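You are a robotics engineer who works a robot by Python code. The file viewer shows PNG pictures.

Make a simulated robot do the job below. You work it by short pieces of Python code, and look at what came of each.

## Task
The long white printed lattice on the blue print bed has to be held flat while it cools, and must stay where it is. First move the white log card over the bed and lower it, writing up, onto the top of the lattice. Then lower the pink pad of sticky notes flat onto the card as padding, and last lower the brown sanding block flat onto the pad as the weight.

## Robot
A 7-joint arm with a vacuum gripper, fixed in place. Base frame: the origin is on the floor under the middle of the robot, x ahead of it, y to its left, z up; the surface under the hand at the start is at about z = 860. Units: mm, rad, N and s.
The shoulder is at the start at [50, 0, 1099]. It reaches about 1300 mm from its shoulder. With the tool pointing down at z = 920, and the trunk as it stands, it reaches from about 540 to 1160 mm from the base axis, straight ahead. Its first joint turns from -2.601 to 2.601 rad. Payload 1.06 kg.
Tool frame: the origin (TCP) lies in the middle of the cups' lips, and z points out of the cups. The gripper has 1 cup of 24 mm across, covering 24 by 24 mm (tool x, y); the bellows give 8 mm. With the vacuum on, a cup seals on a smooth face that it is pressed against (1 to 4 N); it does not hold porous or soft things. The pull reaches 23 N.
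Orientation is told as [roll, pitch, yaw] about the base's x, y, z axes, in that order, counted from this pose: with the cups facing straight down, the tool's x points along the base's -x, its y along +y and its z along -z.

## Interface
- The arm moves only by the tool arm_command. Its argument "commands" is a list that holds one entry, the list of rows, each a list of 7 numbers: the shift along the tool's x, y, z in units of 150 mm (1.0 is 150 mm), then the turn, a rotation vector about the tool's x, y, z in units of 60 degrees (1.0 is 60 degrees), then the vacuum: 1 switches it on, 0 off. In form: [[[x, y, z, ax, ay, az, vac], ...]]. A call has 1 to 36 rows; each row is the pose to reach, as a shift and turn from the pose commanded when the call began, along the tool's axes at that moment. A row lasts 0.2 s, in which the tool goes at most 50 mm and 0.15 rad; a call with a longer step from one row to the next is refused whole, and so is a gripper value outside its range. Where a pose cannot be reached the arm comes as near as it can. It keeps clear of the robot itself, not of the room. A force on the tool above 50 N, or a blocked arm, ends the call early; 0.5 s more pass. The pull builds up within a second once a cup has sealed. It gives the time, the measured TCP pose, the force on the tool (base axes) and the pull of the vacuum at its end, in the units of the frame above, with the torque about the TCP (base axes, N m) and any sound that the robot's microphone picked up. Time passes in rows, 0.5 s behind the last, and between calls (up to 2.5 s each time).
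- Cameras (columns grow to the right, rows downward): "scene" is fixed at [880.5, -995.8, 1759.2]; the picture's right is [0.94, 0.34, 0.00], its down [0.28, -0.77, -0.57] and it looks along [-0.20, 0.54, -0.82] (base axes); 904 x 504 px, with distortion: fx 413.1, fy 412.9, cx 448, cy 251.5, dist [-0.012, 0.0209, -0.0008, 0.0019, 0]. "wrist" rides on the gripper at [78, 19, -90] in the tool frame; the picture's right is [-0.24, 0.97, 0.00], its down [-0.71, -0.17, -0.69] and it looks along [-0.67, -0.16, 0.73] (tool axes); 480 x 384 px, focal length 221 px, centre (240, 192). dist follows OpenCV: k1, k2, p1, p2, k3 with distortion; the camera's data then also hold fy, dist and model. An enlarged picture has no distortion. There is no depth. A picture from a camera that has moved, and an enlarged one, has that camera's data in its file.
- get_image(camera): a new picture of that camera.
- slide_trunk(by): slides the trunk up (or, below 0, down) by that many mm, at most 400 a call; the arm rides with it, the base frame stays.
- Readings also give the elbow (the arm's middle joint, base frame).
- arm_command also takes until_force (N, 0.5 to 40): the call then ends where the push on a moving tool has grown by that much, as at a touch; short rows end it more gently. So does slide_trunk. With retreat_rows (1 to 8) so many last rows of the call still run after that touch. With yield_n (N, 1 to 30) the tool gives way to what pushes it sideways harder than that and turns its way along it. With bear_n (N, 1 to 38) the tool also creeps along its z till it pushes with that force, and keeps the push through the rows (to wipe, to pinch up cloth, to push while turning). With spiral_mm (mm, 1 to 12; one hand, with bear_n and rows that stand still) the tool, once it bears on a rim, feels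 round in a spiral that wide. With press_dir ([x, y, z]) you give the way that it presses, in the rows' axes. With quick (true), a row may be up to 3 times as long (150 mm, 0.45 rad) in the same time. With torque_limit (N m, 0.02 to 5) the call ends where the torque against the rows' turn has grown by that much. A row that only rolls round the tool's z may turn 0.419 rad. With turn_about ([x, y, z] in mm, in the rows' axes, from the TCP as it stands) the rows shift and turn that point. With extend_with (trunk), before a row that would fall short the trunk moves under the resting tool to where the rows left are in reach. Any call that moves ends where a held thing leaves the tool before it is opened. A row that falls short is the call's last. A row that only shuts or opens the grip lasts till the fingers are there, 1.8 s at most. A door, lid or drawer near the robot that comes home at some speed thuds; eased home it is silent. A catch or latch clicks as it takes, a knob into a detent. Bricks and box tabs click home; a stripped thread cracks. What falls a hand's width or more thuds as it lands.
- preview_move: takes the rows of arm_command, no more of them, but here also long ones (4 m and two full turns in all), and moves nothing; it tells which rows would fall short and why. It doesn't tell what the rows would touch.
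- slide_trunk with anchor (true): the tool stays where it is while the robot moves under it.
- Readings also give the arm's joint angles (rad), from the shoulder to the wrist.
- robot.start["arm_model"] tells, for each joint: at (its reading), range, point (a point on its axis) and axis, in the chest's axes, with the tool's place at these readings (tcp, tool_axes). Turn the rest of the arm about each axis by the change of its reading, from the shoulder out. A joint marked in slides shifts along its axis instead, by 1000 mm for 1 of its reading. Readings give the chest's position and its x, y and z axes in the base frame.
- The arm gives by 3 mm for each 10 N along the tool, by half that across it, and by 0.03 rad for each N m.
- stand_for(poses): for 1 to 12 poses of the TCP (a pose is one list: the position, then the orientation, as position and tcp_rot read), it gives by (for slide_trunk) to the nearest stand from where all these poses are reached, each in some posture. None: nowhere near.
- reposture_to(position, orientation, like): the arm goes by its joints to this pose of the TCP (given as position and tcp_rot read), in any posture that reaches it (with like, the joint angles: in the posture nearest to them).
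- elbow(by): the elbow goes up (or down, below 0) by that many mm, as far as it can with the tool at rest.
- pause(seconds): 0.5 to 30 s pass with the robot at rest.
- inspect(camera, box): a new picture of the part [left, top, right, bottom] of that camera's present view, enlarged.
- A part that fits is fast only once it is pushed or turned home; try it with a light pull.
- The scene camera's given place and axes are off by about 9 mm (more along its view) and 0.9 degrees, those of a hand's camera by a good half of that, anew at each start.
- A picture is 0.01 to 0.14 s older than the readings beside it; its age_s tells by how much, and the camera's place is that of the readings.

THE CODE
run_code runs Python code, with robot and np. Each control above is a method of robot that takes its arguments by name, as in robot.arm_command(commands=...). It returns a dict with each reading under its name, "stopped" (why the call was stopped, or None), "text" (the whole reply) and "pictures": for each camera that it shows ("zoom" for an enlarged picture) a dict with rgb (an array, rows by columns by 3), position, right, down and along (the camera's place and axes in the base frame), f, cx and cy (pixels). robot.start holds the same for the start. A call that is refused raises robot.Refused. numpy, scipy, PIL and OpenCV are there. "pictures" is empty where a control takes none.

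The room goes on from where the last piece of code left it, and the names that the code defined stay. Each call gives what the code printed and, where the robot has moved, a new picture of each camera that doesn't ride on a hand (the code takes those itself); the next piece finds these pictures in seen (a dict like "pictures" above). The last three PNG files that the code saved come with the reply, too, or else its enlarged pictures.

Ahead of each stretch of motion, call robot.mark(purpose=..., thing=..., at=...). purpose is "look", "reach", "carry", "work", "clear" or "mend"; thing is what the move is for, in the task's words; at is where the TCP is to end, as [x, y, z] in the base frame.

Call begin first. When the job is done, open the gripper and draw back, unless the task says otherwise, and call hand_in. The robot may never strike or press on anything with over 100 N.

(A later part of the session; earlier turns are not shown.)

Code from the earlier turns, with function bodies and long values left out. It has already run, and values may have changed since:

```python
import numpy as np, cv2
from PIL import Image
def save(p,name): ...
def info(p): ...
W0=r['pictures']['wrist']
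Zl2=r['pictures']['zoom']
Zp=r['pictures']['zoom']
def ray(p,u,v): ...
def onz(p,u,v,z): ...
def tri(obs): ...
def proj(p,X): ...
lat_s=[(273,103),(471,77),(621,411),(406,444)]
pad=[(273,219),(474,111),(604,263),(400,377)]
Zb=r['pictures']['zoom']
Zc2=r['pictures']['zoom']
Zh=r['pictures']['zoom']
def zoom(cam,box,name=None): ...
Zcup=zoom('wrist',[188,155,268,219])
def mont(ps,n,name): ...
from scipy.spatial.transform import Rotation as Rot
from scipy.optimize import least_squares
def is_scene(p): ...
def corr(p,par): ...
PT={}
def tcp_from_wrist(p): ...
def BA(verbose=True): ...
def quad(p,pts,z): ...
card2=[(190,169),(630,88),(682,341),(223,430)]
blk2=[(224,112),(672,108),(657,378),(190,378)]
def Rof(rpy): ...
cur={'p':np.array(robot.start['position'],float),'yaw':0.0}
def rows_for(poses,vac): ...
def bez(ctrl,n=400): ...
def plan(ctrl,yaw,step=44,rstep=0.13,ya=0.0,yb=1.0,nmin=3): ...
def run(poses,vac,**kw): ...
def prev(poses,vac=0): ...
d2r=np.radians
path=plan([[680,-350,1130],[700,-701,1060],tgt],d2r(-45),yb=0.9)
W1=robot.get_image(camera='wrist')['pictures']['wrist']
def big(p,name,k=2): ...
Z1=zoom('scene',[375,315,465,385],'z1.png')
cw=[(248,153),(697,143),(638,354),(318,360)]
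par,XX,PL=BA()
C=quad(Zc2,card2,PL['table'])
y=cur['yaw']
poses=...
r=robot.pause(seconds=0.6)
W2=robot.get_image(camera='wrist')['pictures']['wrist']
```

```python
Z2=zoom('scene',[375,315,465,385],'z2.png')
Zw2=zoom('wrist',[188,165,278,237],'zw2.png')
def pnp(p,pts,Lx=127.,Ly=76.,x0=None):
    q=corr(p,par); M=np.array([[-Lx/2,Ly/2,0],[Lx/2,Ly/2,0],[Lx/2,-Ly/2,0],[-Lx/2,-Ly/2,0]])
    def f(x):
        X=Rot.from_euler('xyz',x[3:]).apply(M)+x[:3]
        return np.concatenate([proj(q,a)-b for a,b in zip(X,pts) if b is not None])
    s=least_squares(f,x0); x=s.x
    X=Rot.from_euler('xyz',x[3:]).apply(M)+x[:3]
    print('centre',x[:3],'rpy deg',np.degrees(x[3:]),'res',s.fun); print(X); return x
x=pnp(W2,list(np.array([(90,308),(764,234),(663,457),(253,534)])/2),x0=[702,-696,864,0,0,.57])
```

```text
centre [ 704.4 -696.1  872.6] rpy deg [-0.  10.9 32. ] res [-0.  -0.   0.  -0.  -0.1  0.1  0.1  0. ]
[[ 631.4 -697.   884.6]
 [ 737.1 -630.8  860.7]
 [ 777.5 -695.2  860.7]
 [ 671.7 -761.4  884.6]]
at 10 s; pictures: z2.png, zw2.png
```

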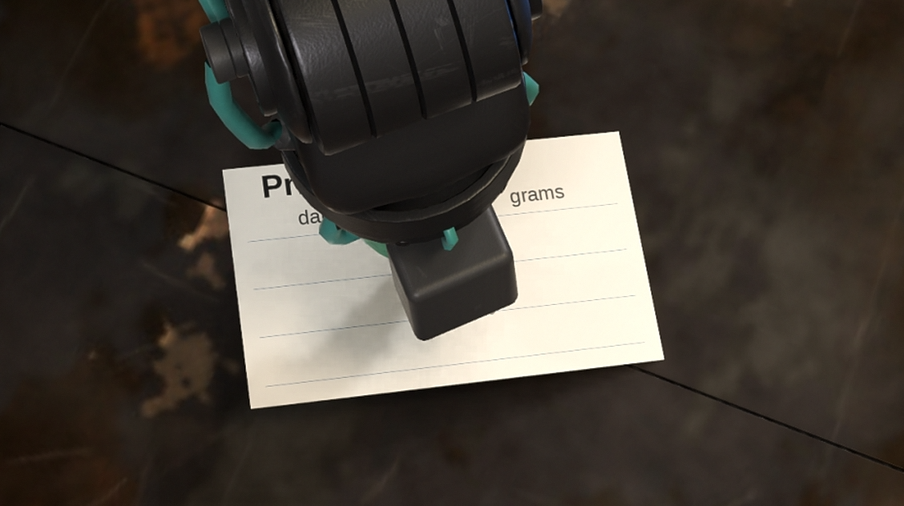

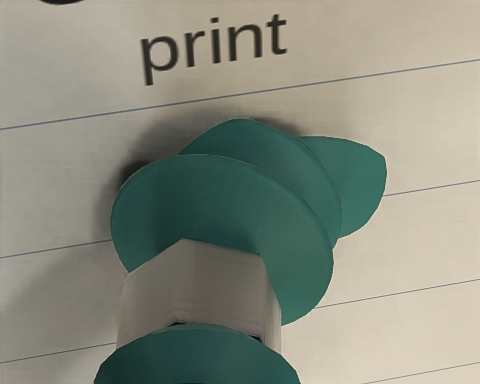

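```python
cur['p']=np.array([702,-696,862.])
robot.mark(purpose='mend',thing='white log card',at=[702,-696,868])
r=run([([702,-696,862],y),([702,-696,863],y),([702,-696,865],y),([702,-696,868],y)],0)
W3=robot.get_image(camera='wrist')['pictures']['wrist']; print(W3['position']); big(W3,'w3.png')
Zw3=zoom('wrist',[188,155,278,227],'zw3.png')
```

```text
t: 11.0
position: [703.2, -695.1, 868.7]
tcp_rot: [0.012, -0.004, -0.779]
ft_force: [-0.1, 1.8, 3.6]
moment: [0.07, -0.21, 0.11]
pull: 0.2
joint angles: [0.82, 1.531, 0.237, 0.237, 0.012, -1.527, -0.04]
elbow: [633.3, -625.1, 1064.0]
joints allow a turn about the tool's z of: [2.967, -2.967]
trunk travel left (down, up): [-594.0, 116.0]
chest position: [0.6, 0.8, 1099.8]
chest axes: [[1.0, 0.0001, 0.0003], [-0.0001, 1.0, -0.0003], [-0.0003, 0.0003, 1.0]]
[ 658.4 -626.5  957.9]
at 11 s; pictures: scene, w3.png, zw3.png
```

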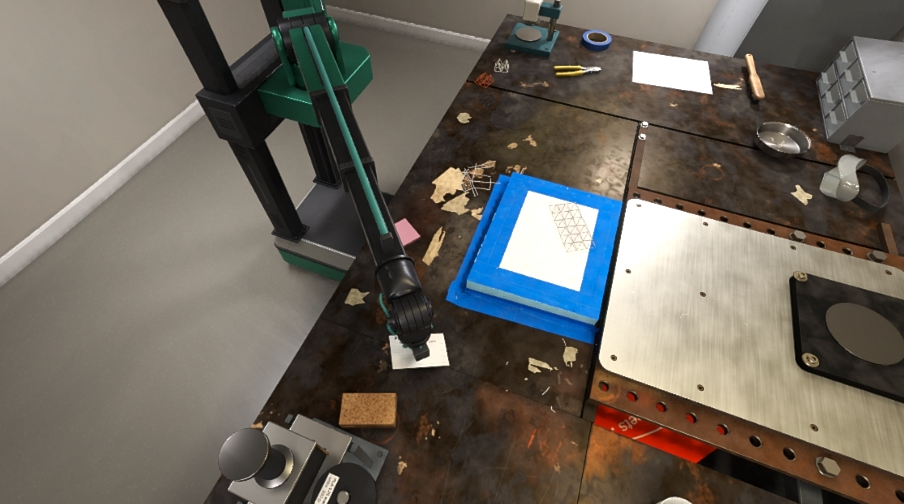

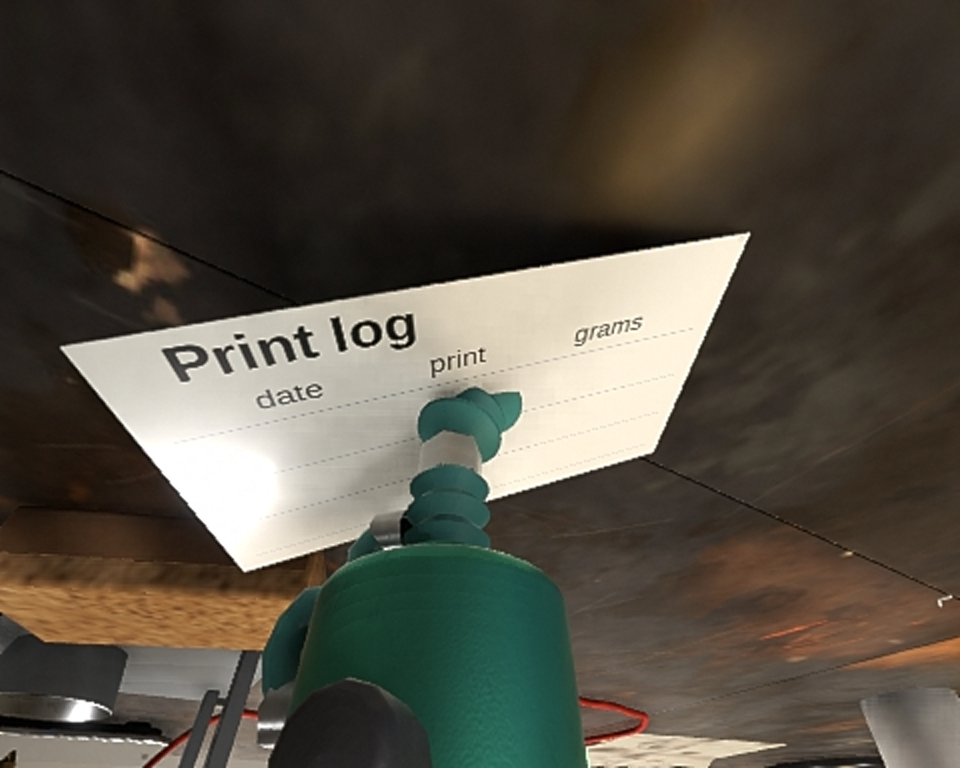

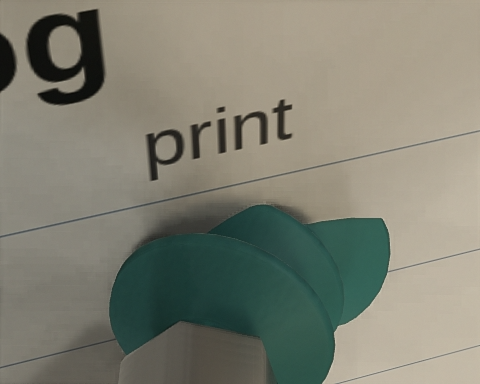

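```python
x=pnp(W3,list(np.array([(61,347),(750,233),(654,453),(245,572)])/2),x0=[702,-696,864,0,0,.57])
r=robot.pause(seconds=0.5); print(r['text'])
W4=robot.get_image(camera='wrist')['pictures']['wrist']; print(W4['position']); big(W4,'w4.png')
Zw4=zoom('wrist',[195,180,275,244],'zw4.png'); big(Zw4,'zw4.png')
```

```text
centre [ 706.  -695.1  880.5] rpy deg [-0.1 17.6 31.8] res [ 0.   0.   0.  -0.   0.  -0.  -0.1 -0. ]
[[ 634.5 -694.7  899.6]
 [ 737.4 -630.9  861.2]
 [ 777.5 -695.5  861.3]
 [ 674.6 -759.3  899.7]]
t: 11.5
position: [702.0, -695.9, 868.3]
tcp_rot: [0.01, -0.003, -0.779]
ft_force: [0.7, 1.3, 2.8]
mean force: [0.04, 2.06, 3.68]
moment: [0.1, -0.23, 0.09]
pull: 0.0
joint angles: [0.82, 1.531, 0.237, 0.237, 0.01, -1.529, -0.04]
elbow: [633.1, -626.0, 1067.0]
trunk travel left (down, up): [-594.0, 116.0]
chest position: [0.7, 0.7, 1099.8]
chest axes: [[1.0, 0.0, 0.0002], [0.0, 1.0, -0.0002], [-0.0002, 0.0002, 1.0]]
[ 658.  -627.   958.2]
at 12 s; pictures: scene, w4.png, zw4.png
```

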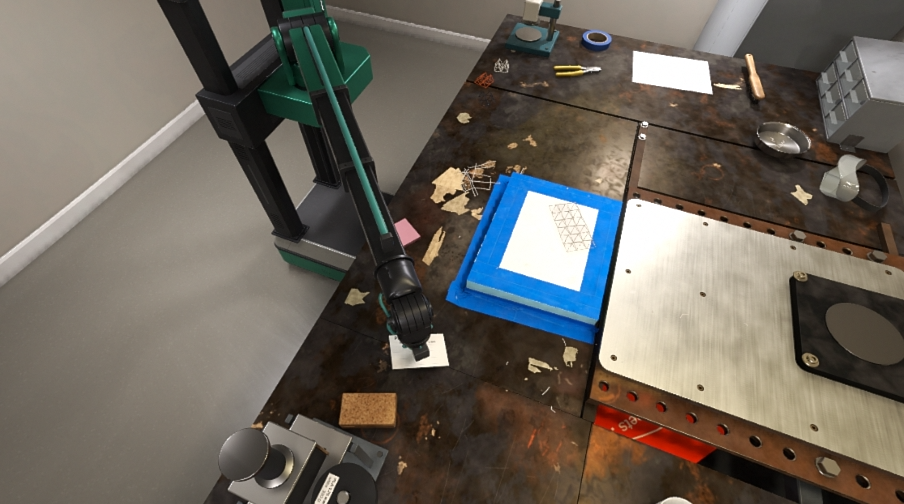

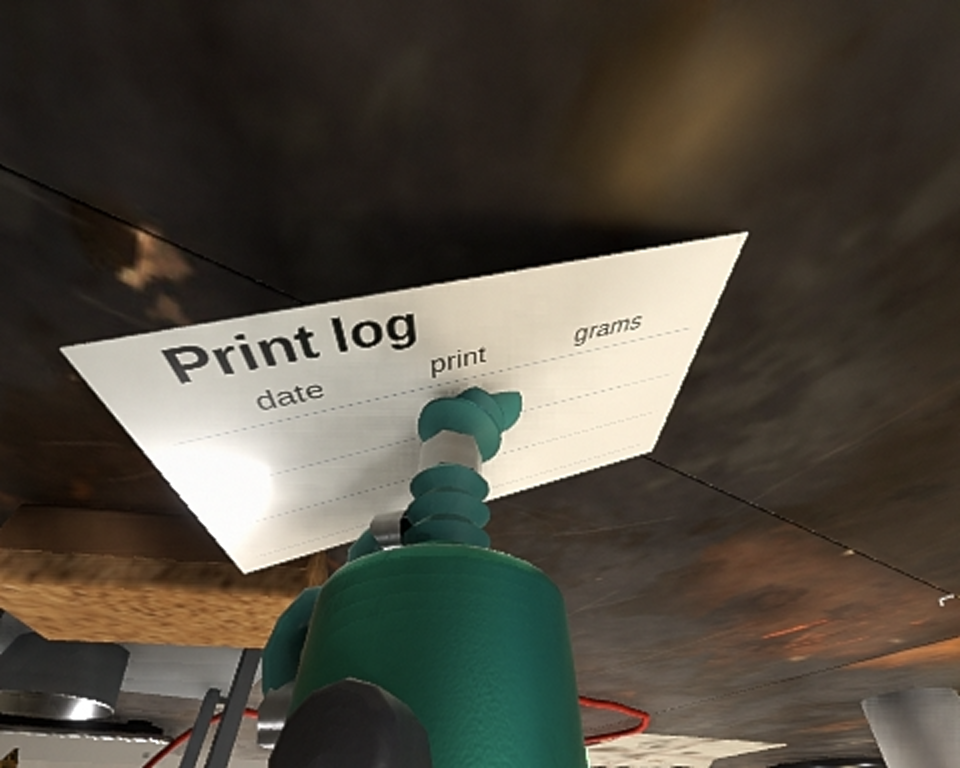

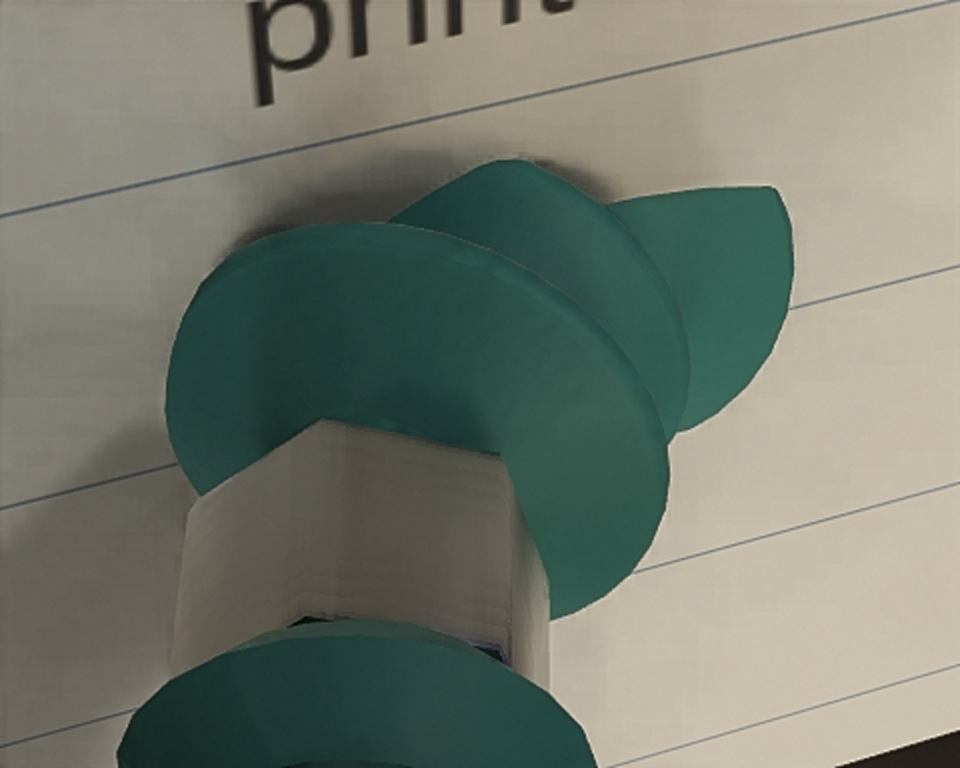

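```python
robot.mark(purpose='mend',thing='white log card',at=[702,-696,888])
r=run([([702,-696,z],y) for z in (871,876,881,885,888)],0)
W5=robot.get_image(camera='wrist')['pictures']['wrist']; print(W5['position']); big(W5,'w5.png')
Zw5=zoom('wrist',[195,165,275,229]); big(Zw5,'zw5.png')
```

```text
t: 12.9
position: [703.0, -696.3, 885.8]
tcp_rot: [0.004, -0.001, -0.785]
ft_force: [0.1, -0.5, 0.5]
moment: [0.0, -0.03, 0.0]
pull: 0.1
joint angles: [0.819, 1.55, 0.237, 0.237, 0.003, -1.55, -0.035]
elbow: [631.0, -623.2, 1083.8]
joints allow a turn about the tool's z of: [2.967, -2.967]
trunk travel left (down, up): [-594.0, 116.0]
chest position: [-0.1, -0.2, 1099.3]
chest axes: [[1.0, -0.0001, 0.0], [0.0001, 1.0, 0.0], [0.0, 0.0, 1.0]]
[ 658.2 -628.3  976.3]
at 13 s; pictures: scene, w5.png, zw5.png
```

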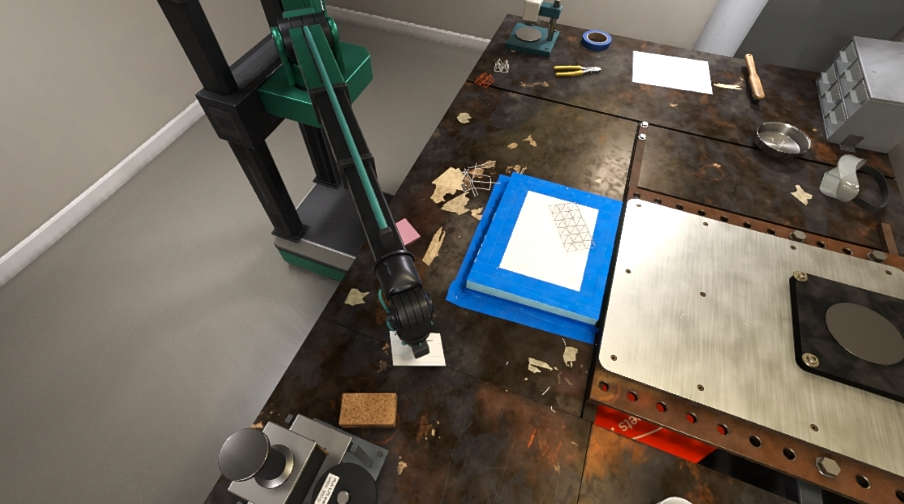

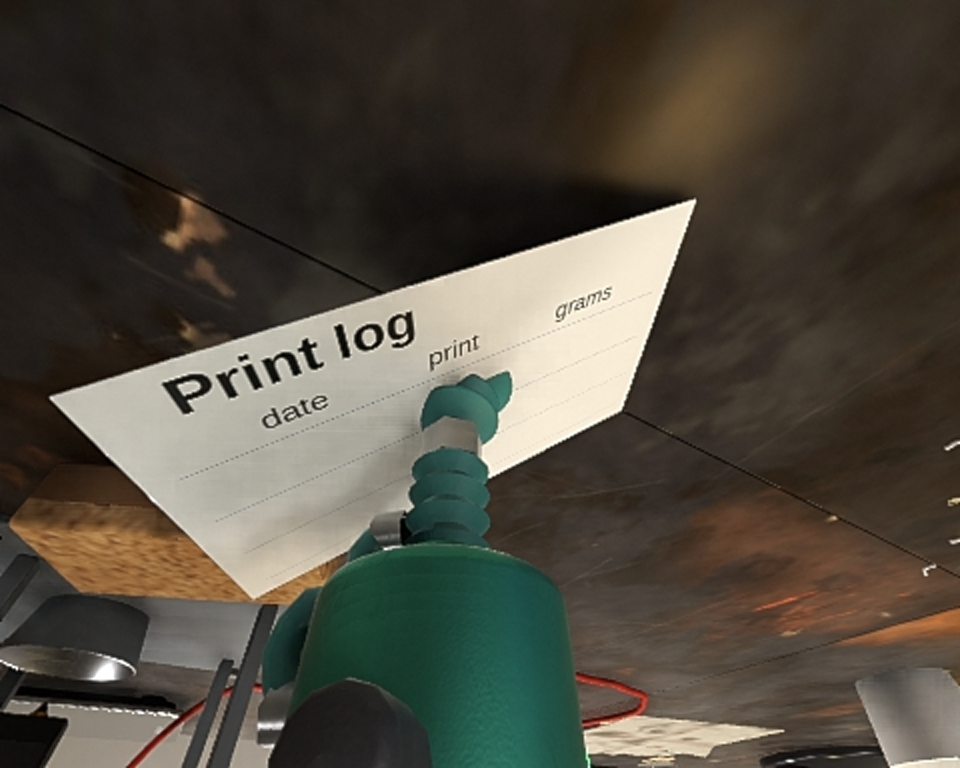

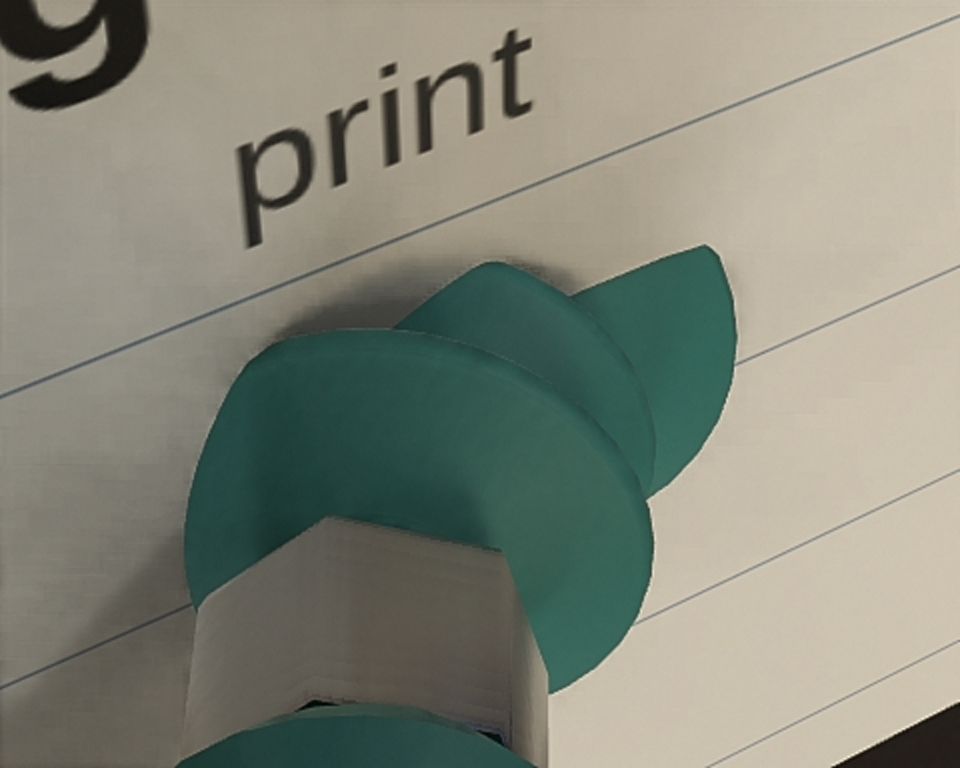

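```python
x5=pnp(W5,list(np.array([(49,397),(696,199),(622,412),(254,598)])/2),x0=[702,-696,890,0,0.4,.57])
def tcp_of(p):
    # TCP from the wrist camera's reported place and axes
    M=np.array([p['right'],p['down'],p['along']]).T
    return p['position']+M@TC
TC=np.mean([np.array([w['right'],w['down'],w['along']])@(np.array(t)-w['position']) for w,t in ((W1,[700.1,-701,912.1]),(W2,[700.9,-696.3,864.1]),(W3,[703.2,-695.1,868.7]),(W4,[702,-695.9,868.3]),(W5,[703,-696.3,885.8]),(W0,[674.7,68.6,1144.4]))],axis=0)
print(TC)
for w in (W0,W1,W2,W3,W4,W5): print(tcp_of(w))
Z5=zoom('scene',[375,315,465,385],'z5.png')
W5b=robot.get_image(camera='wrist')['pictures']['wrist']; big(W5b,'w5b.png')
Zdev=zoom('scene',[200,380,420,504],'zdev.png')
```

```text
centre [ 703.5 -698.2  894.6] rpy deg [ 2.5 30.  33.1] res [ 0.1  0.  -0.1  0.2  0.4 -0.5 -0.3  0.1]
[[ 637.4 -696.   927.7]
 [ 729.5 -635.9  864.3]
 [ 769.6 -700.5  861.4]
 [ 677.4 -760.5  924.9]]
[  0.6  -2.1 121.3]
[ 675.6   69.2 1144.1]
[ 700.4 -700.2  912.3]
[ 701.7 -696.2  864.2]
[ 702.7 -695.   868.1]
[ 702.1 -695.5  868.3]
[ 701.3 -697.5  886.5]
at 13 s; pictures: z5.png, w5b.png, zdev.png
```

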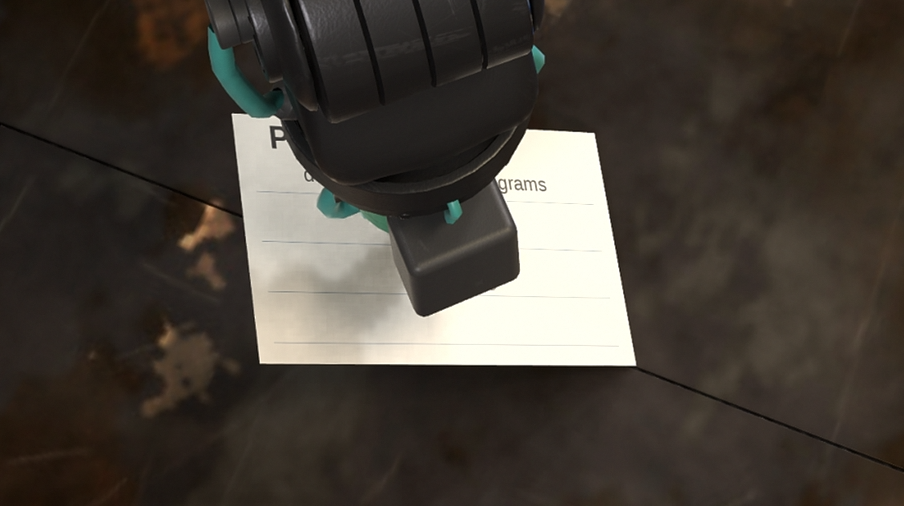

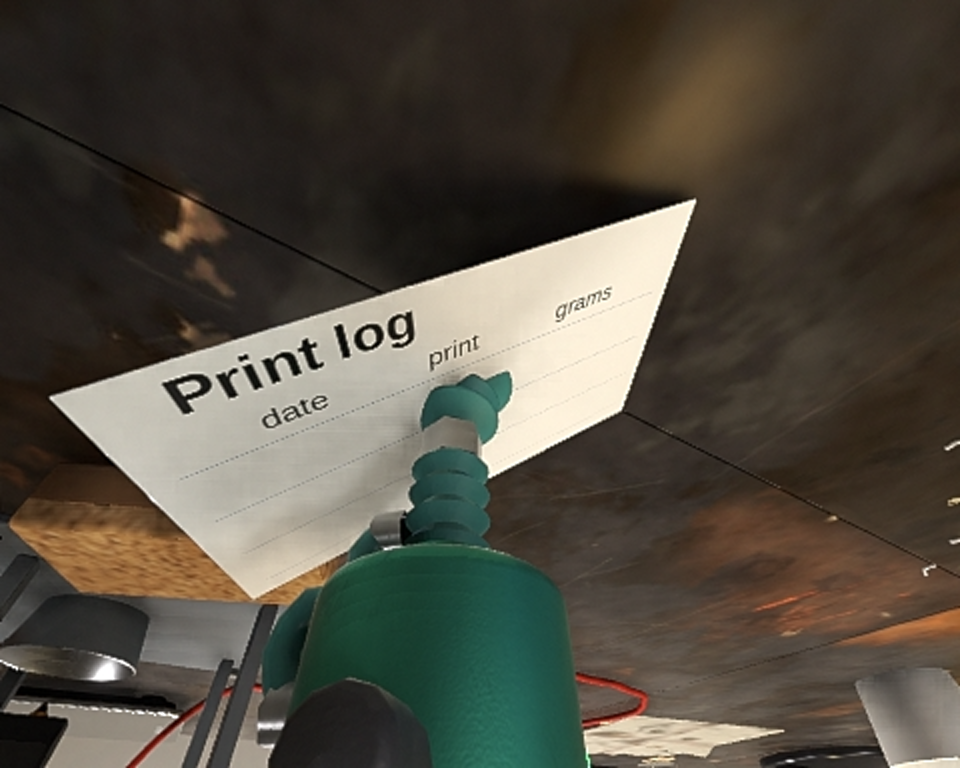

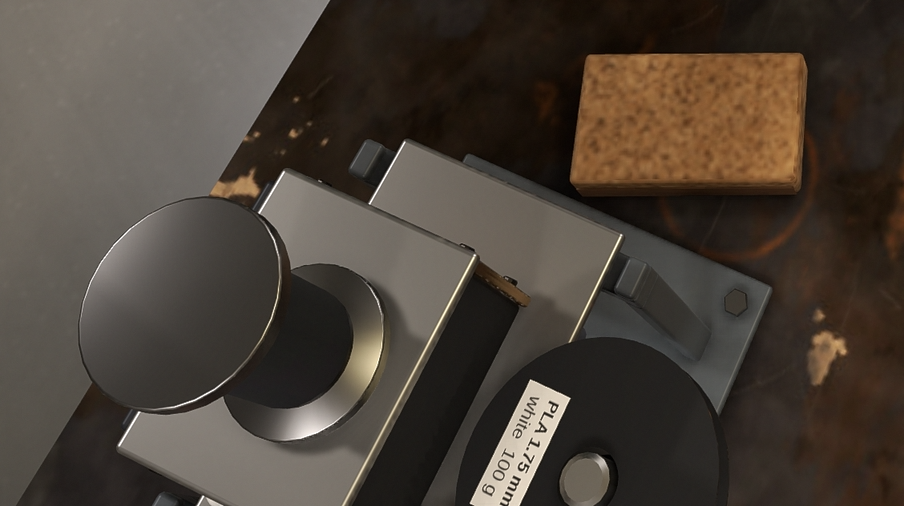

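```python
cur['p']=np.array([702,-696,886.5]); cur['R']=Rof([0,0,cur['yaw']])
def rowsR(poses,vac):
    R=cur['R']; out=[]
    for i,(p,Q) in enumerate(poses):
        d=R.T@(np.array(p)-cur['p'])/150; rv=Rot.from_matrix(R.T@Q).as_rotvec()/np.radians(60)
        out.append([float(v) for v in (*d,*rv,vac[i] if hasattr(vac,'__len__') else vac)])
    return out
def runR(poses,vac,**kw):
    r=robot.arm_command(commands=[rowsR(poses,vac)],**kw)
    if r['stopped']: cur['p']=np.array(r['position'],float); cur['R']=Rof(r['tcp_rot'])
    else: cur['p']=np.array(poses[-1][0],float); cur['R']=poses[-1][1]
    print(r['text']); return r
az=d2r(33); U=np.array([np.cos(az),np.sin(az),0]); A=np.array([-np.sin(az),np.cos(az),0]); Zv=np.array([0,0,1.])
Rb=Rof([0,0,cur['yaw']])
def tiltR(deg): return Rot.from_rotvec(A*d2r(deg)).as_matrix()@Rb
n=12; poses=[]
for i in range(1,n+1):
    g=i/n; g=g*g*(3-2*g); ph=d2r(48*g)
    u=50*np.cos(ph)-31.2*np.sin(ph); w=-50*np.sin(ph)-31.2*np.cos(ph)
    clear=-5.2+ (20+5.2)*min(1,g*1.3)
    poses.append((np.array([702,-696,860.5])+U*(50+6*g-u)+Zv*(clear-w),tiltR(48*g)))
print(poses[-1][0]); t=robot.preview_move(commands=[rowsR(poses,0)])['text']; print(t)
if 'every row' in t:
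    robot.mark(purpose='mend',thing='white log card',at=poses[-1][0].round().tolist())
    r=runR(poses,0)
    W6=robot.get_image(camera='wrist')['pictures']['wrist']; big(W6,'w6.png')
    Z6=zoom('scene',[375,305,475,385],'z6.png')
```

```text
[ 740.4 -671.1  938.5]
every row is in reach
t: 15.7
position: [741.1, -671.1, 938.0]
tcp_rot: [-0.826, 0.159, -0.853]
ft_force: [0.2, 0.4, 0.9]
moment: [-0.01, -0.01, 0.0]
pull: 0.1
joint angles: [0.632, 1.539, 0.262, 0.262, -0.798, -1.817, 0.061]
elbow: [778.5, -536.6, 1071.4]
joints allow a turn about the tool's z of: [2.793, -0.175]
trunk travel left (down, up): [-594.0, 116.0]
chest position: [-0.1, -0.3, 1099.3]
chest axes: [[1.0, 0.0, 0.0], [0.0, 1.0, 0.0001], [0.0, -0.0001, 1.0]]
at 16 s; pictures: scene, w6.png, z6.png
```

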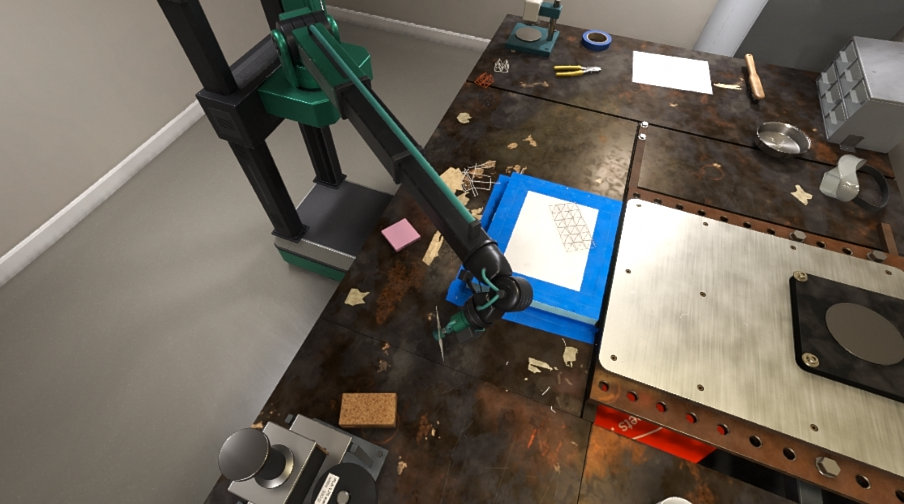

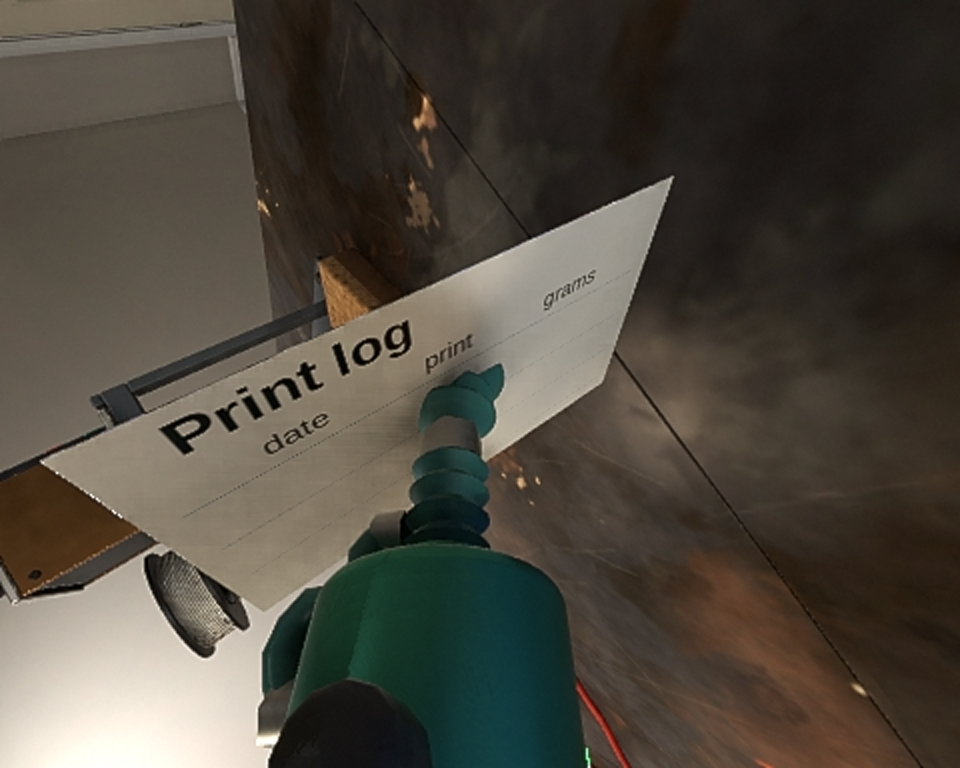

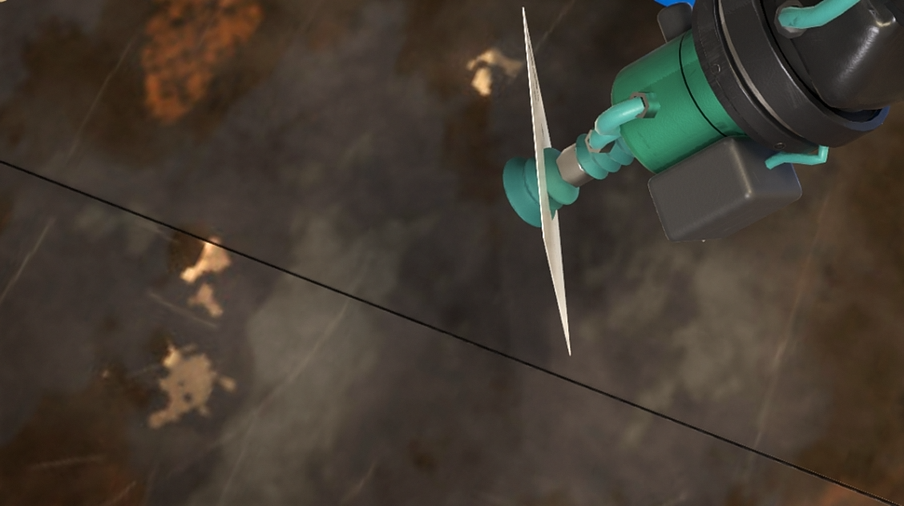

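```python
x6=pnp(W6,list(np.array([(40,461),(674,176),(603,382),(263,611)])/2),x0=[745,-670,940,0,1.3,.57])
def rel(x,w):
    Rc=Rot.from_euler('xyz',x[3:]).as_matrix(); t=tcp_of(w)
    print('tcp in card frame',Rc.T@(t-x[:3]),'normal',Rc[:,2].round(3).tolist(),'tool axis in card',(Rc.T@-cur['R'][:,2]).round(3).tolist(),'angle',np.degrees(np.arccos(Rc[:,2]@-cur['R'][:,2])))
rel(x6,W6)
r=robot.pause(seconds=2); print(r['text'])
W7=robot.get_image(camera='wrist')['pictures']['wrist']; big(W7,'w7.png')
Zw7=zoom('wrist',[190,165,270,229]); big(Zw7,'zw7.png')
```

```text
centre [ 744.3 -669.2  943. ] rpy deg [38.5 84.3 64.8] res [-0.1 -0.1  0.1  0.1 -0.2 -0.   0.3  0. ]
[[ 724.8 -641.  1008.5]
 [ 730.1 -629.6  882.1]
 [ 763.9 -697.5  877.4]
 [ 758.5 -708.9 1003.8]]
tcp in card frame [ 4.2 -0.4 -6.2] normal [0.895, 0.44, 0.078] tool axis in card [-0.603, 0.126, 0.788] angle 38.03562056564559
t: 17.7
position: [741.0, -671.1, 937.9]
tcp_rot: [-0.826, 0.157, -0.852]
ft_force: [0.0, -0.6, -0.3]
mean force: [0.19, 0.02, -0.08]
moment: [-0.01, -0.02, -0.02]
pull: 0.1
joint angles: [0.632, 1.539, 0.262, 0.262, -0.798, -1.817, 0.061]
elbow: [778.5, -536.6, 1071.4]
trunk travel left (down, up): [-594.0, 116.0]
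chest position: [-0.1, -0.3, 1099.3]
chest axes: [[1.0, 0.0, 0.0], [0.0, 1.0, 0.0001], [0.0, -0.0001, 1.0]]
at 18 s; pictures: scene, w7.png, zw7.png
```

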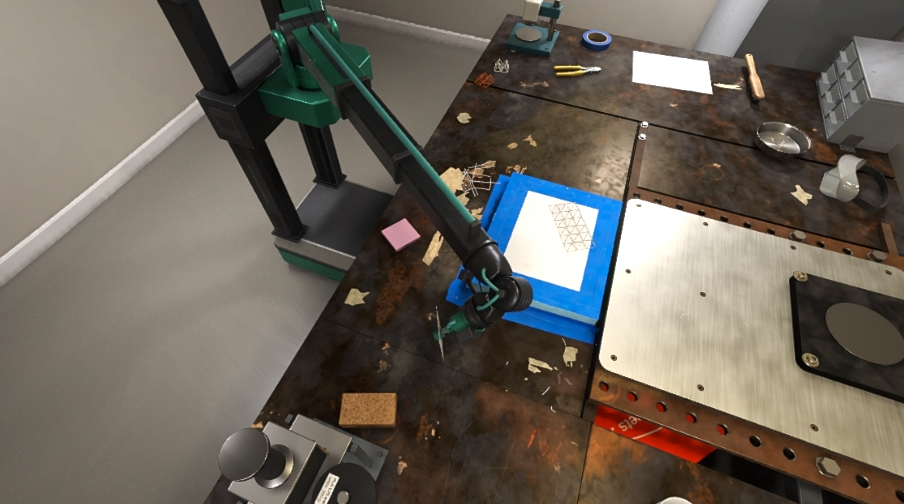

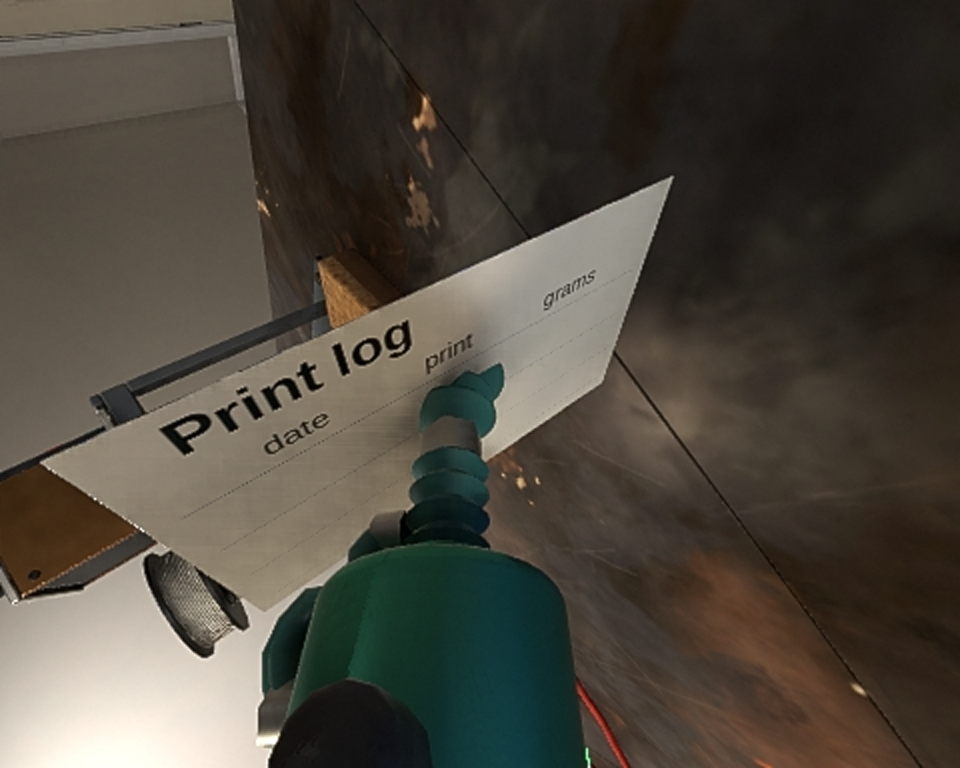

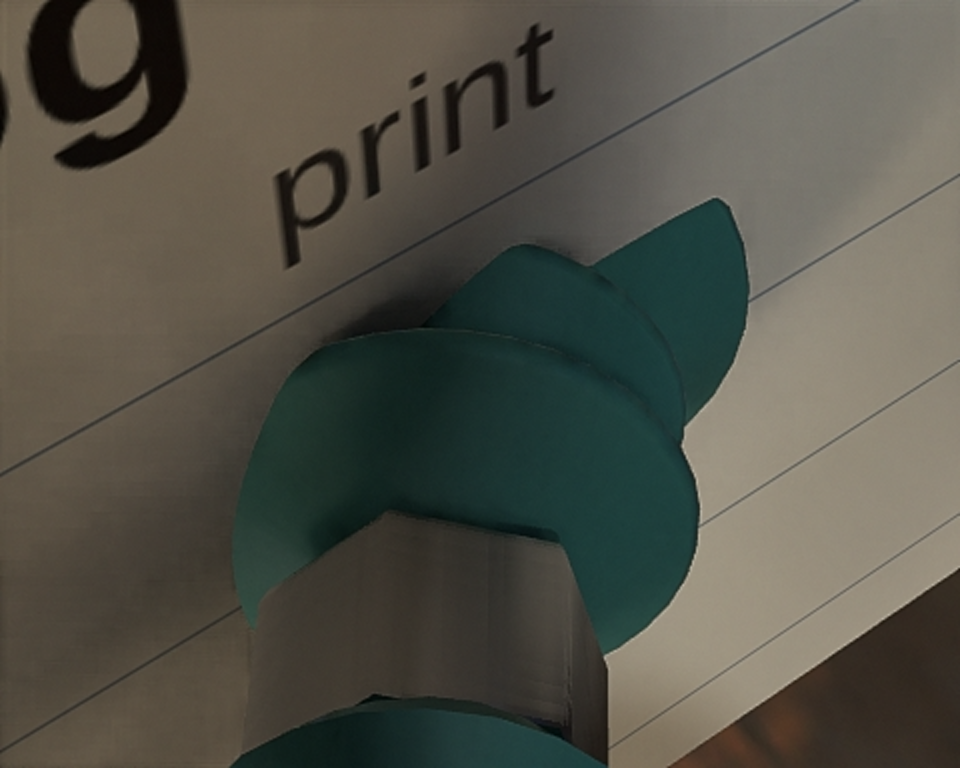

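```python
dn=np.array([0.07,0.034,-0.997]); p0=cur['p'].copy(); Q=cur['R']
ds=[5,10,14]+list(np.arange(16.5,52,2.5))
poses=[(p0+dn*d,Q) for d in ds]
robot.mark(purpose='mend',thing='white log card',at=poses[-1][0].round().tolist())
r=runR(poses,0,until_force=10)
cur['R']=Q
W8=robot.get_image(camera='wrist')['pictures']['wrist']; big(W8,'w8.png'); print(tcp_of(W8))
Z8=zoom('scene',[400,305,480,370],'z8.png')
```

```text
t: 20.5
position: [743.8, -668.6, 914.3]
tcp_rot: [-0.825, 0.157, -0.852]
ft_force: [0.6, -0.7, 7.3]
moment: [0.05, -0.04, 0.04]
pull: 0.0
joint angles: [0.628, 1.515, 0.264, 0.264, -0.791, -1.801, 0.08]
elbow: [785.4, -531.6, 1048.8]
joints allow a turn about the tool's z of: [2.793, -2.967]
trunk travel left (down, up): [-594.0, 116.0]
chest position: [-0.4, 0.1, 1099.3]
chest axes: [[1.0, 0.0, 0.0003], [0.0, 1.0, -0.0003], [-0.0003, 0.0003, 1.0]]
stopped in row 11: the force on the tool changed by as much as was asked; the commanded pose now lies on the row's line, as far along as the tool got
[ 743.3 -669.6  913.1]
at 20 s; pictures: scene, w8.png, z8.png
```

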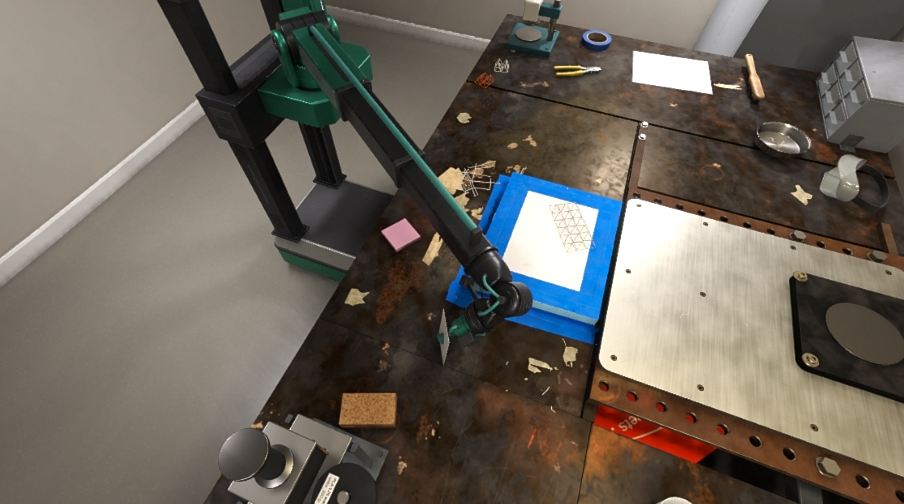

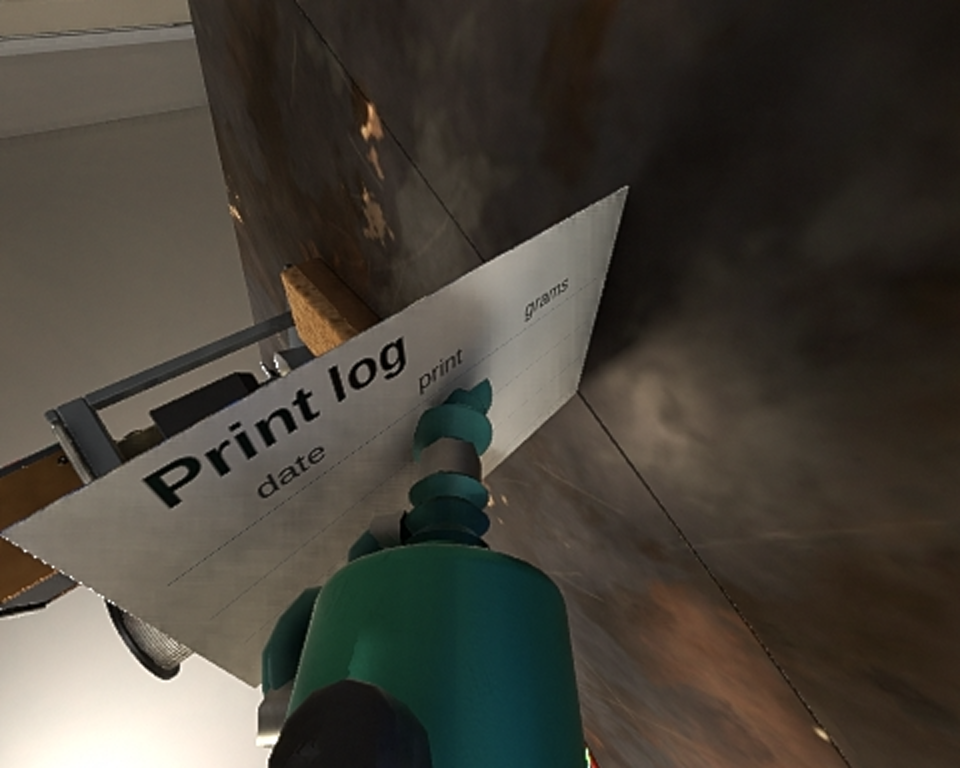

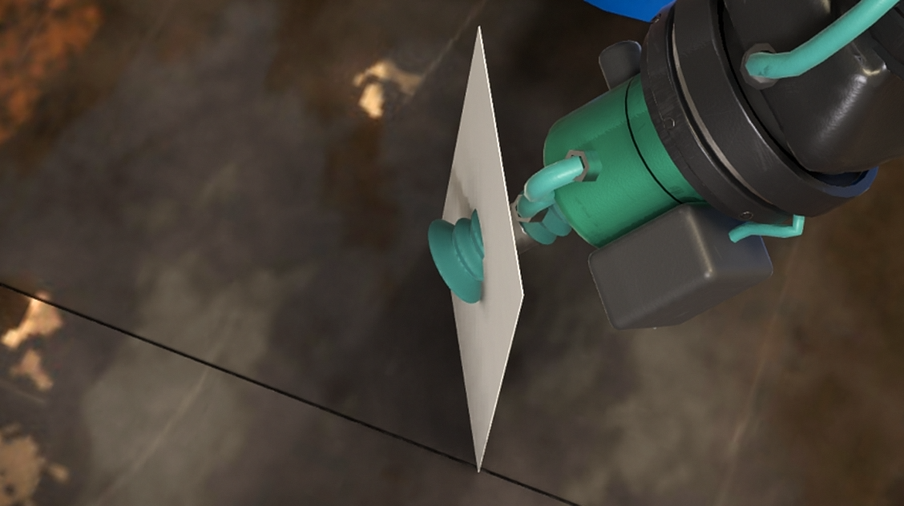

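```python
def pnp2(obs,x0,Lx=127.,Ly=76.):
    M=np.array([[-Lx/2,Ly/2,0],[Lx/2,Ly/2,0],[Lx/2,-Ly/2,0],[-Lx/2,-Ly/2,0]])
    Ri=Rot.from_euler('xyz',x0[3:])
    qs=[(corr(p,par),pts) for p,pts in obs]
    def f(x):
        X=(Rot.from_rotvec(x[3:])*Ri).apply(M)+x[:3]
        return np.concatenate([(proj(q,a)-b)*(0.1 if q['f']>1500 else 1) for q,pts in qs for a,b in zip(X,pts) if b is not None])
    s=least_squares(f,np.r_[x0[:3],0,0,0]); Rr=Rot.from_rotvec(s.x[3:])*Ri
    print('centre',s.x[:3],'res',s.fun); print(Rr.apply(M)+s.x[:3]); return np.r_[s.x[:3],Rr.as_euler('xyz')]
h=lambda L:[None if a is None else np.array(a)/2 for a in L]
x8=pnp2([(W8,h([(-4,535),(628,185),(578,392),None])),(Z8,[np.array([479,26]),None,np.array([479,472]),np.array([523,294])])],x6)
rel(x8,W8)
Zw8=zoom('wrist',[190,180,270,244]); big(Zw8,'zw8.png')
Z8b=zoom('scene',[425,325,460,350],'z8b.png')
```

```text
centre [ 751.9 -665.6  923.4] res [ 0.   0.   0.1 -0.4 -0.3  0.4 -0.1  0.1  0.   0.3  0.1  0.4]
[[ 737.5 -630.2  986.8]
 [ 727.9 -635.4  860.2]
 [ 766.2 -701.   860. ]
 [ 775.9 -695.8  986.6]]
tcp in card frame [11.1  0.8 -8.5] normal [0.86, 0.502, -0.086] tool axis in card [-0.731, 0.037, 0.682] angle 47.012180956160385
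at 20 s; pictures: zw8.png, z8b.png
```

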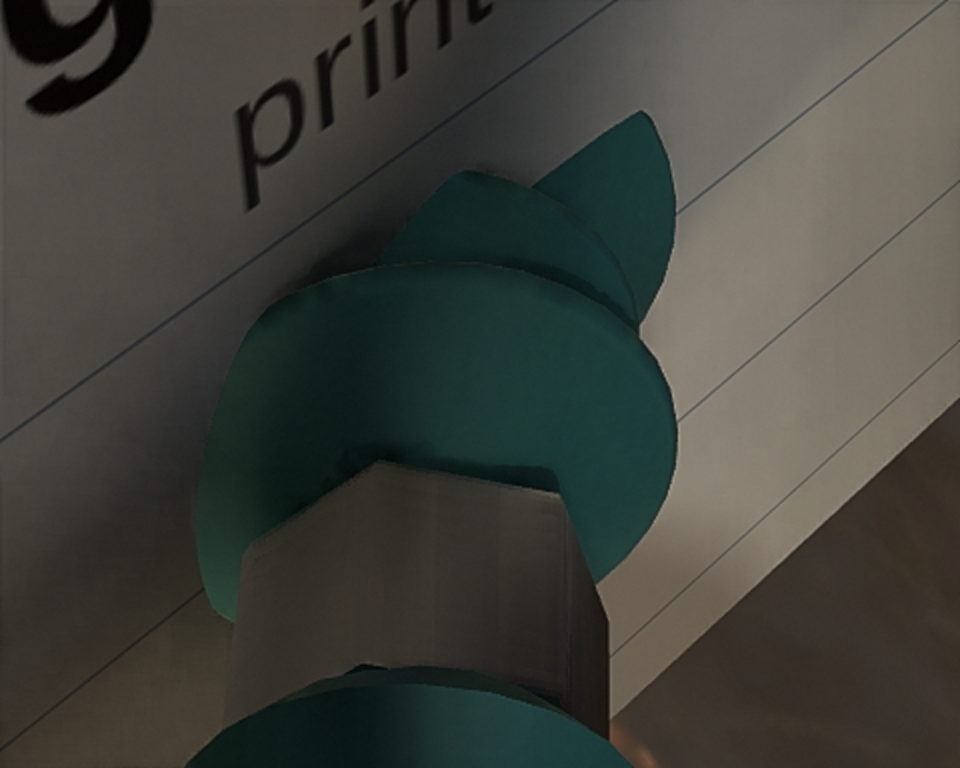

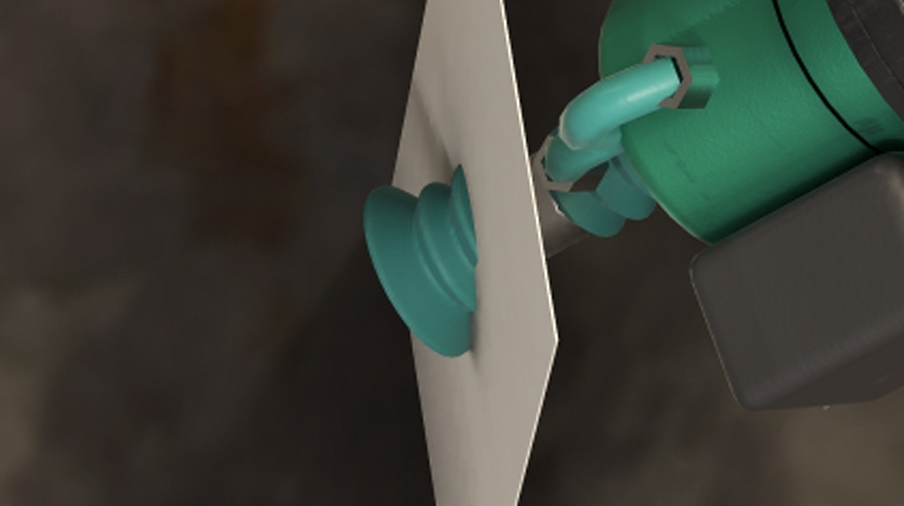

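```python
E=np.array([747,-668.2,860.4])
cur['p']=p0+dn*((p0[2]-912.5)/0.997)
def arc(th,x,z,extra=0):
    t=d2r(th); return E+(63.5-x)*(-np.cos(t)*U+np.sin(t)*Zv)+z*(np.sin(t)*U+np.cos(t)*Zv)-extra*U
ths=[90,85,80,75,70,66,63,60,57.5,55,52.5,50,47.5,45,42.5,40,38,36]
poses=[(arc(t,np.interp(t,[36,60,66,86,95],[0,1,1.5,6,11]),np.interp(t,[36,60,66,86,95],[-15,-15,-12.7,-7,-8.5]),np.interp(t,[36,66],[6,0])),Q) for t in ths]
print(cur['p'],[p for p,_ in poses])
robot.mark(purpose='mend',thing='white log card',at=poses[-1][0].round().tolist())
r=runR(poses,0,until_force=24)
cur['R']=Q
W9=robot.get_image(camera='wrist')['pictures']['wrist']; big(W9,'w9.png'); print(tcp_of(W9))
Zw9=zoom('wrist',[195,170,275,234]); big(Zw9,'zw9.png')
Z9=zoom('scene',[375,305,475,385],'z9.png')
```

```text
[ 742.2 -670.2  912.5] [array([ 740.6, -672.4,  915.7]), array([ 736.7, -674.9,  917.3]), array([ 731.2, -678.4,  916.8]), array([ 725.8, -682. ,  915.7]), array([ 720.4, -685.5,  913.9]), array([ 716.1, -688.3,  911.9]), array([ 712.4, -690.6,  909.6]), array([ 708.9, -692.9,  907. ]), array([ 706.8, -694.3,  905.1]), array([ 704.7, -695.7,  903.2]), array([ 702.7, -697. ,  901.1]), array([ 700.8, -698.2,  899. ]), array([ 698.9, -699.4,  896.7]), array([ 697.1, -700.6,  894.4]), array([ 695.5, -701.7,  892.1]), array([ 693.9, -702.7,  889.6]), array([ 692.6, -703.5,  887.6]), array([ 691.5, -704.2,  885.6])]
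t: 24.7
position: [696.5, -700.9, 896.6]
tcp_rot: [-0.782, 0.15, -0.85]
ft_force: [4.9, 1.7, 23.5]
moment: [1.01, -1.17, -0.17]
pull: 0.1
joint angles: [0.689, 1.499, 0.255, 0.255, -0.761, -1.74, 0.058]
elbow: [734.7, -563.6, 1035.6]
joints allow a turn about the tool's z of: [2.793, -2.967]
trunk travel left (down, up): [-594.0, 116.0]
chest position: [-2.1, 1.5, 1098.6]
chest axes: [[1.0, 0.0, 0.0012], [0.0, 1.0, -0.0015], [-0.0012, 0.0015, 1.0]]
[ 695.  -701.1  895.9]
at 25 s; pictures: scene, w9.png, zw9.png, z9.png
```

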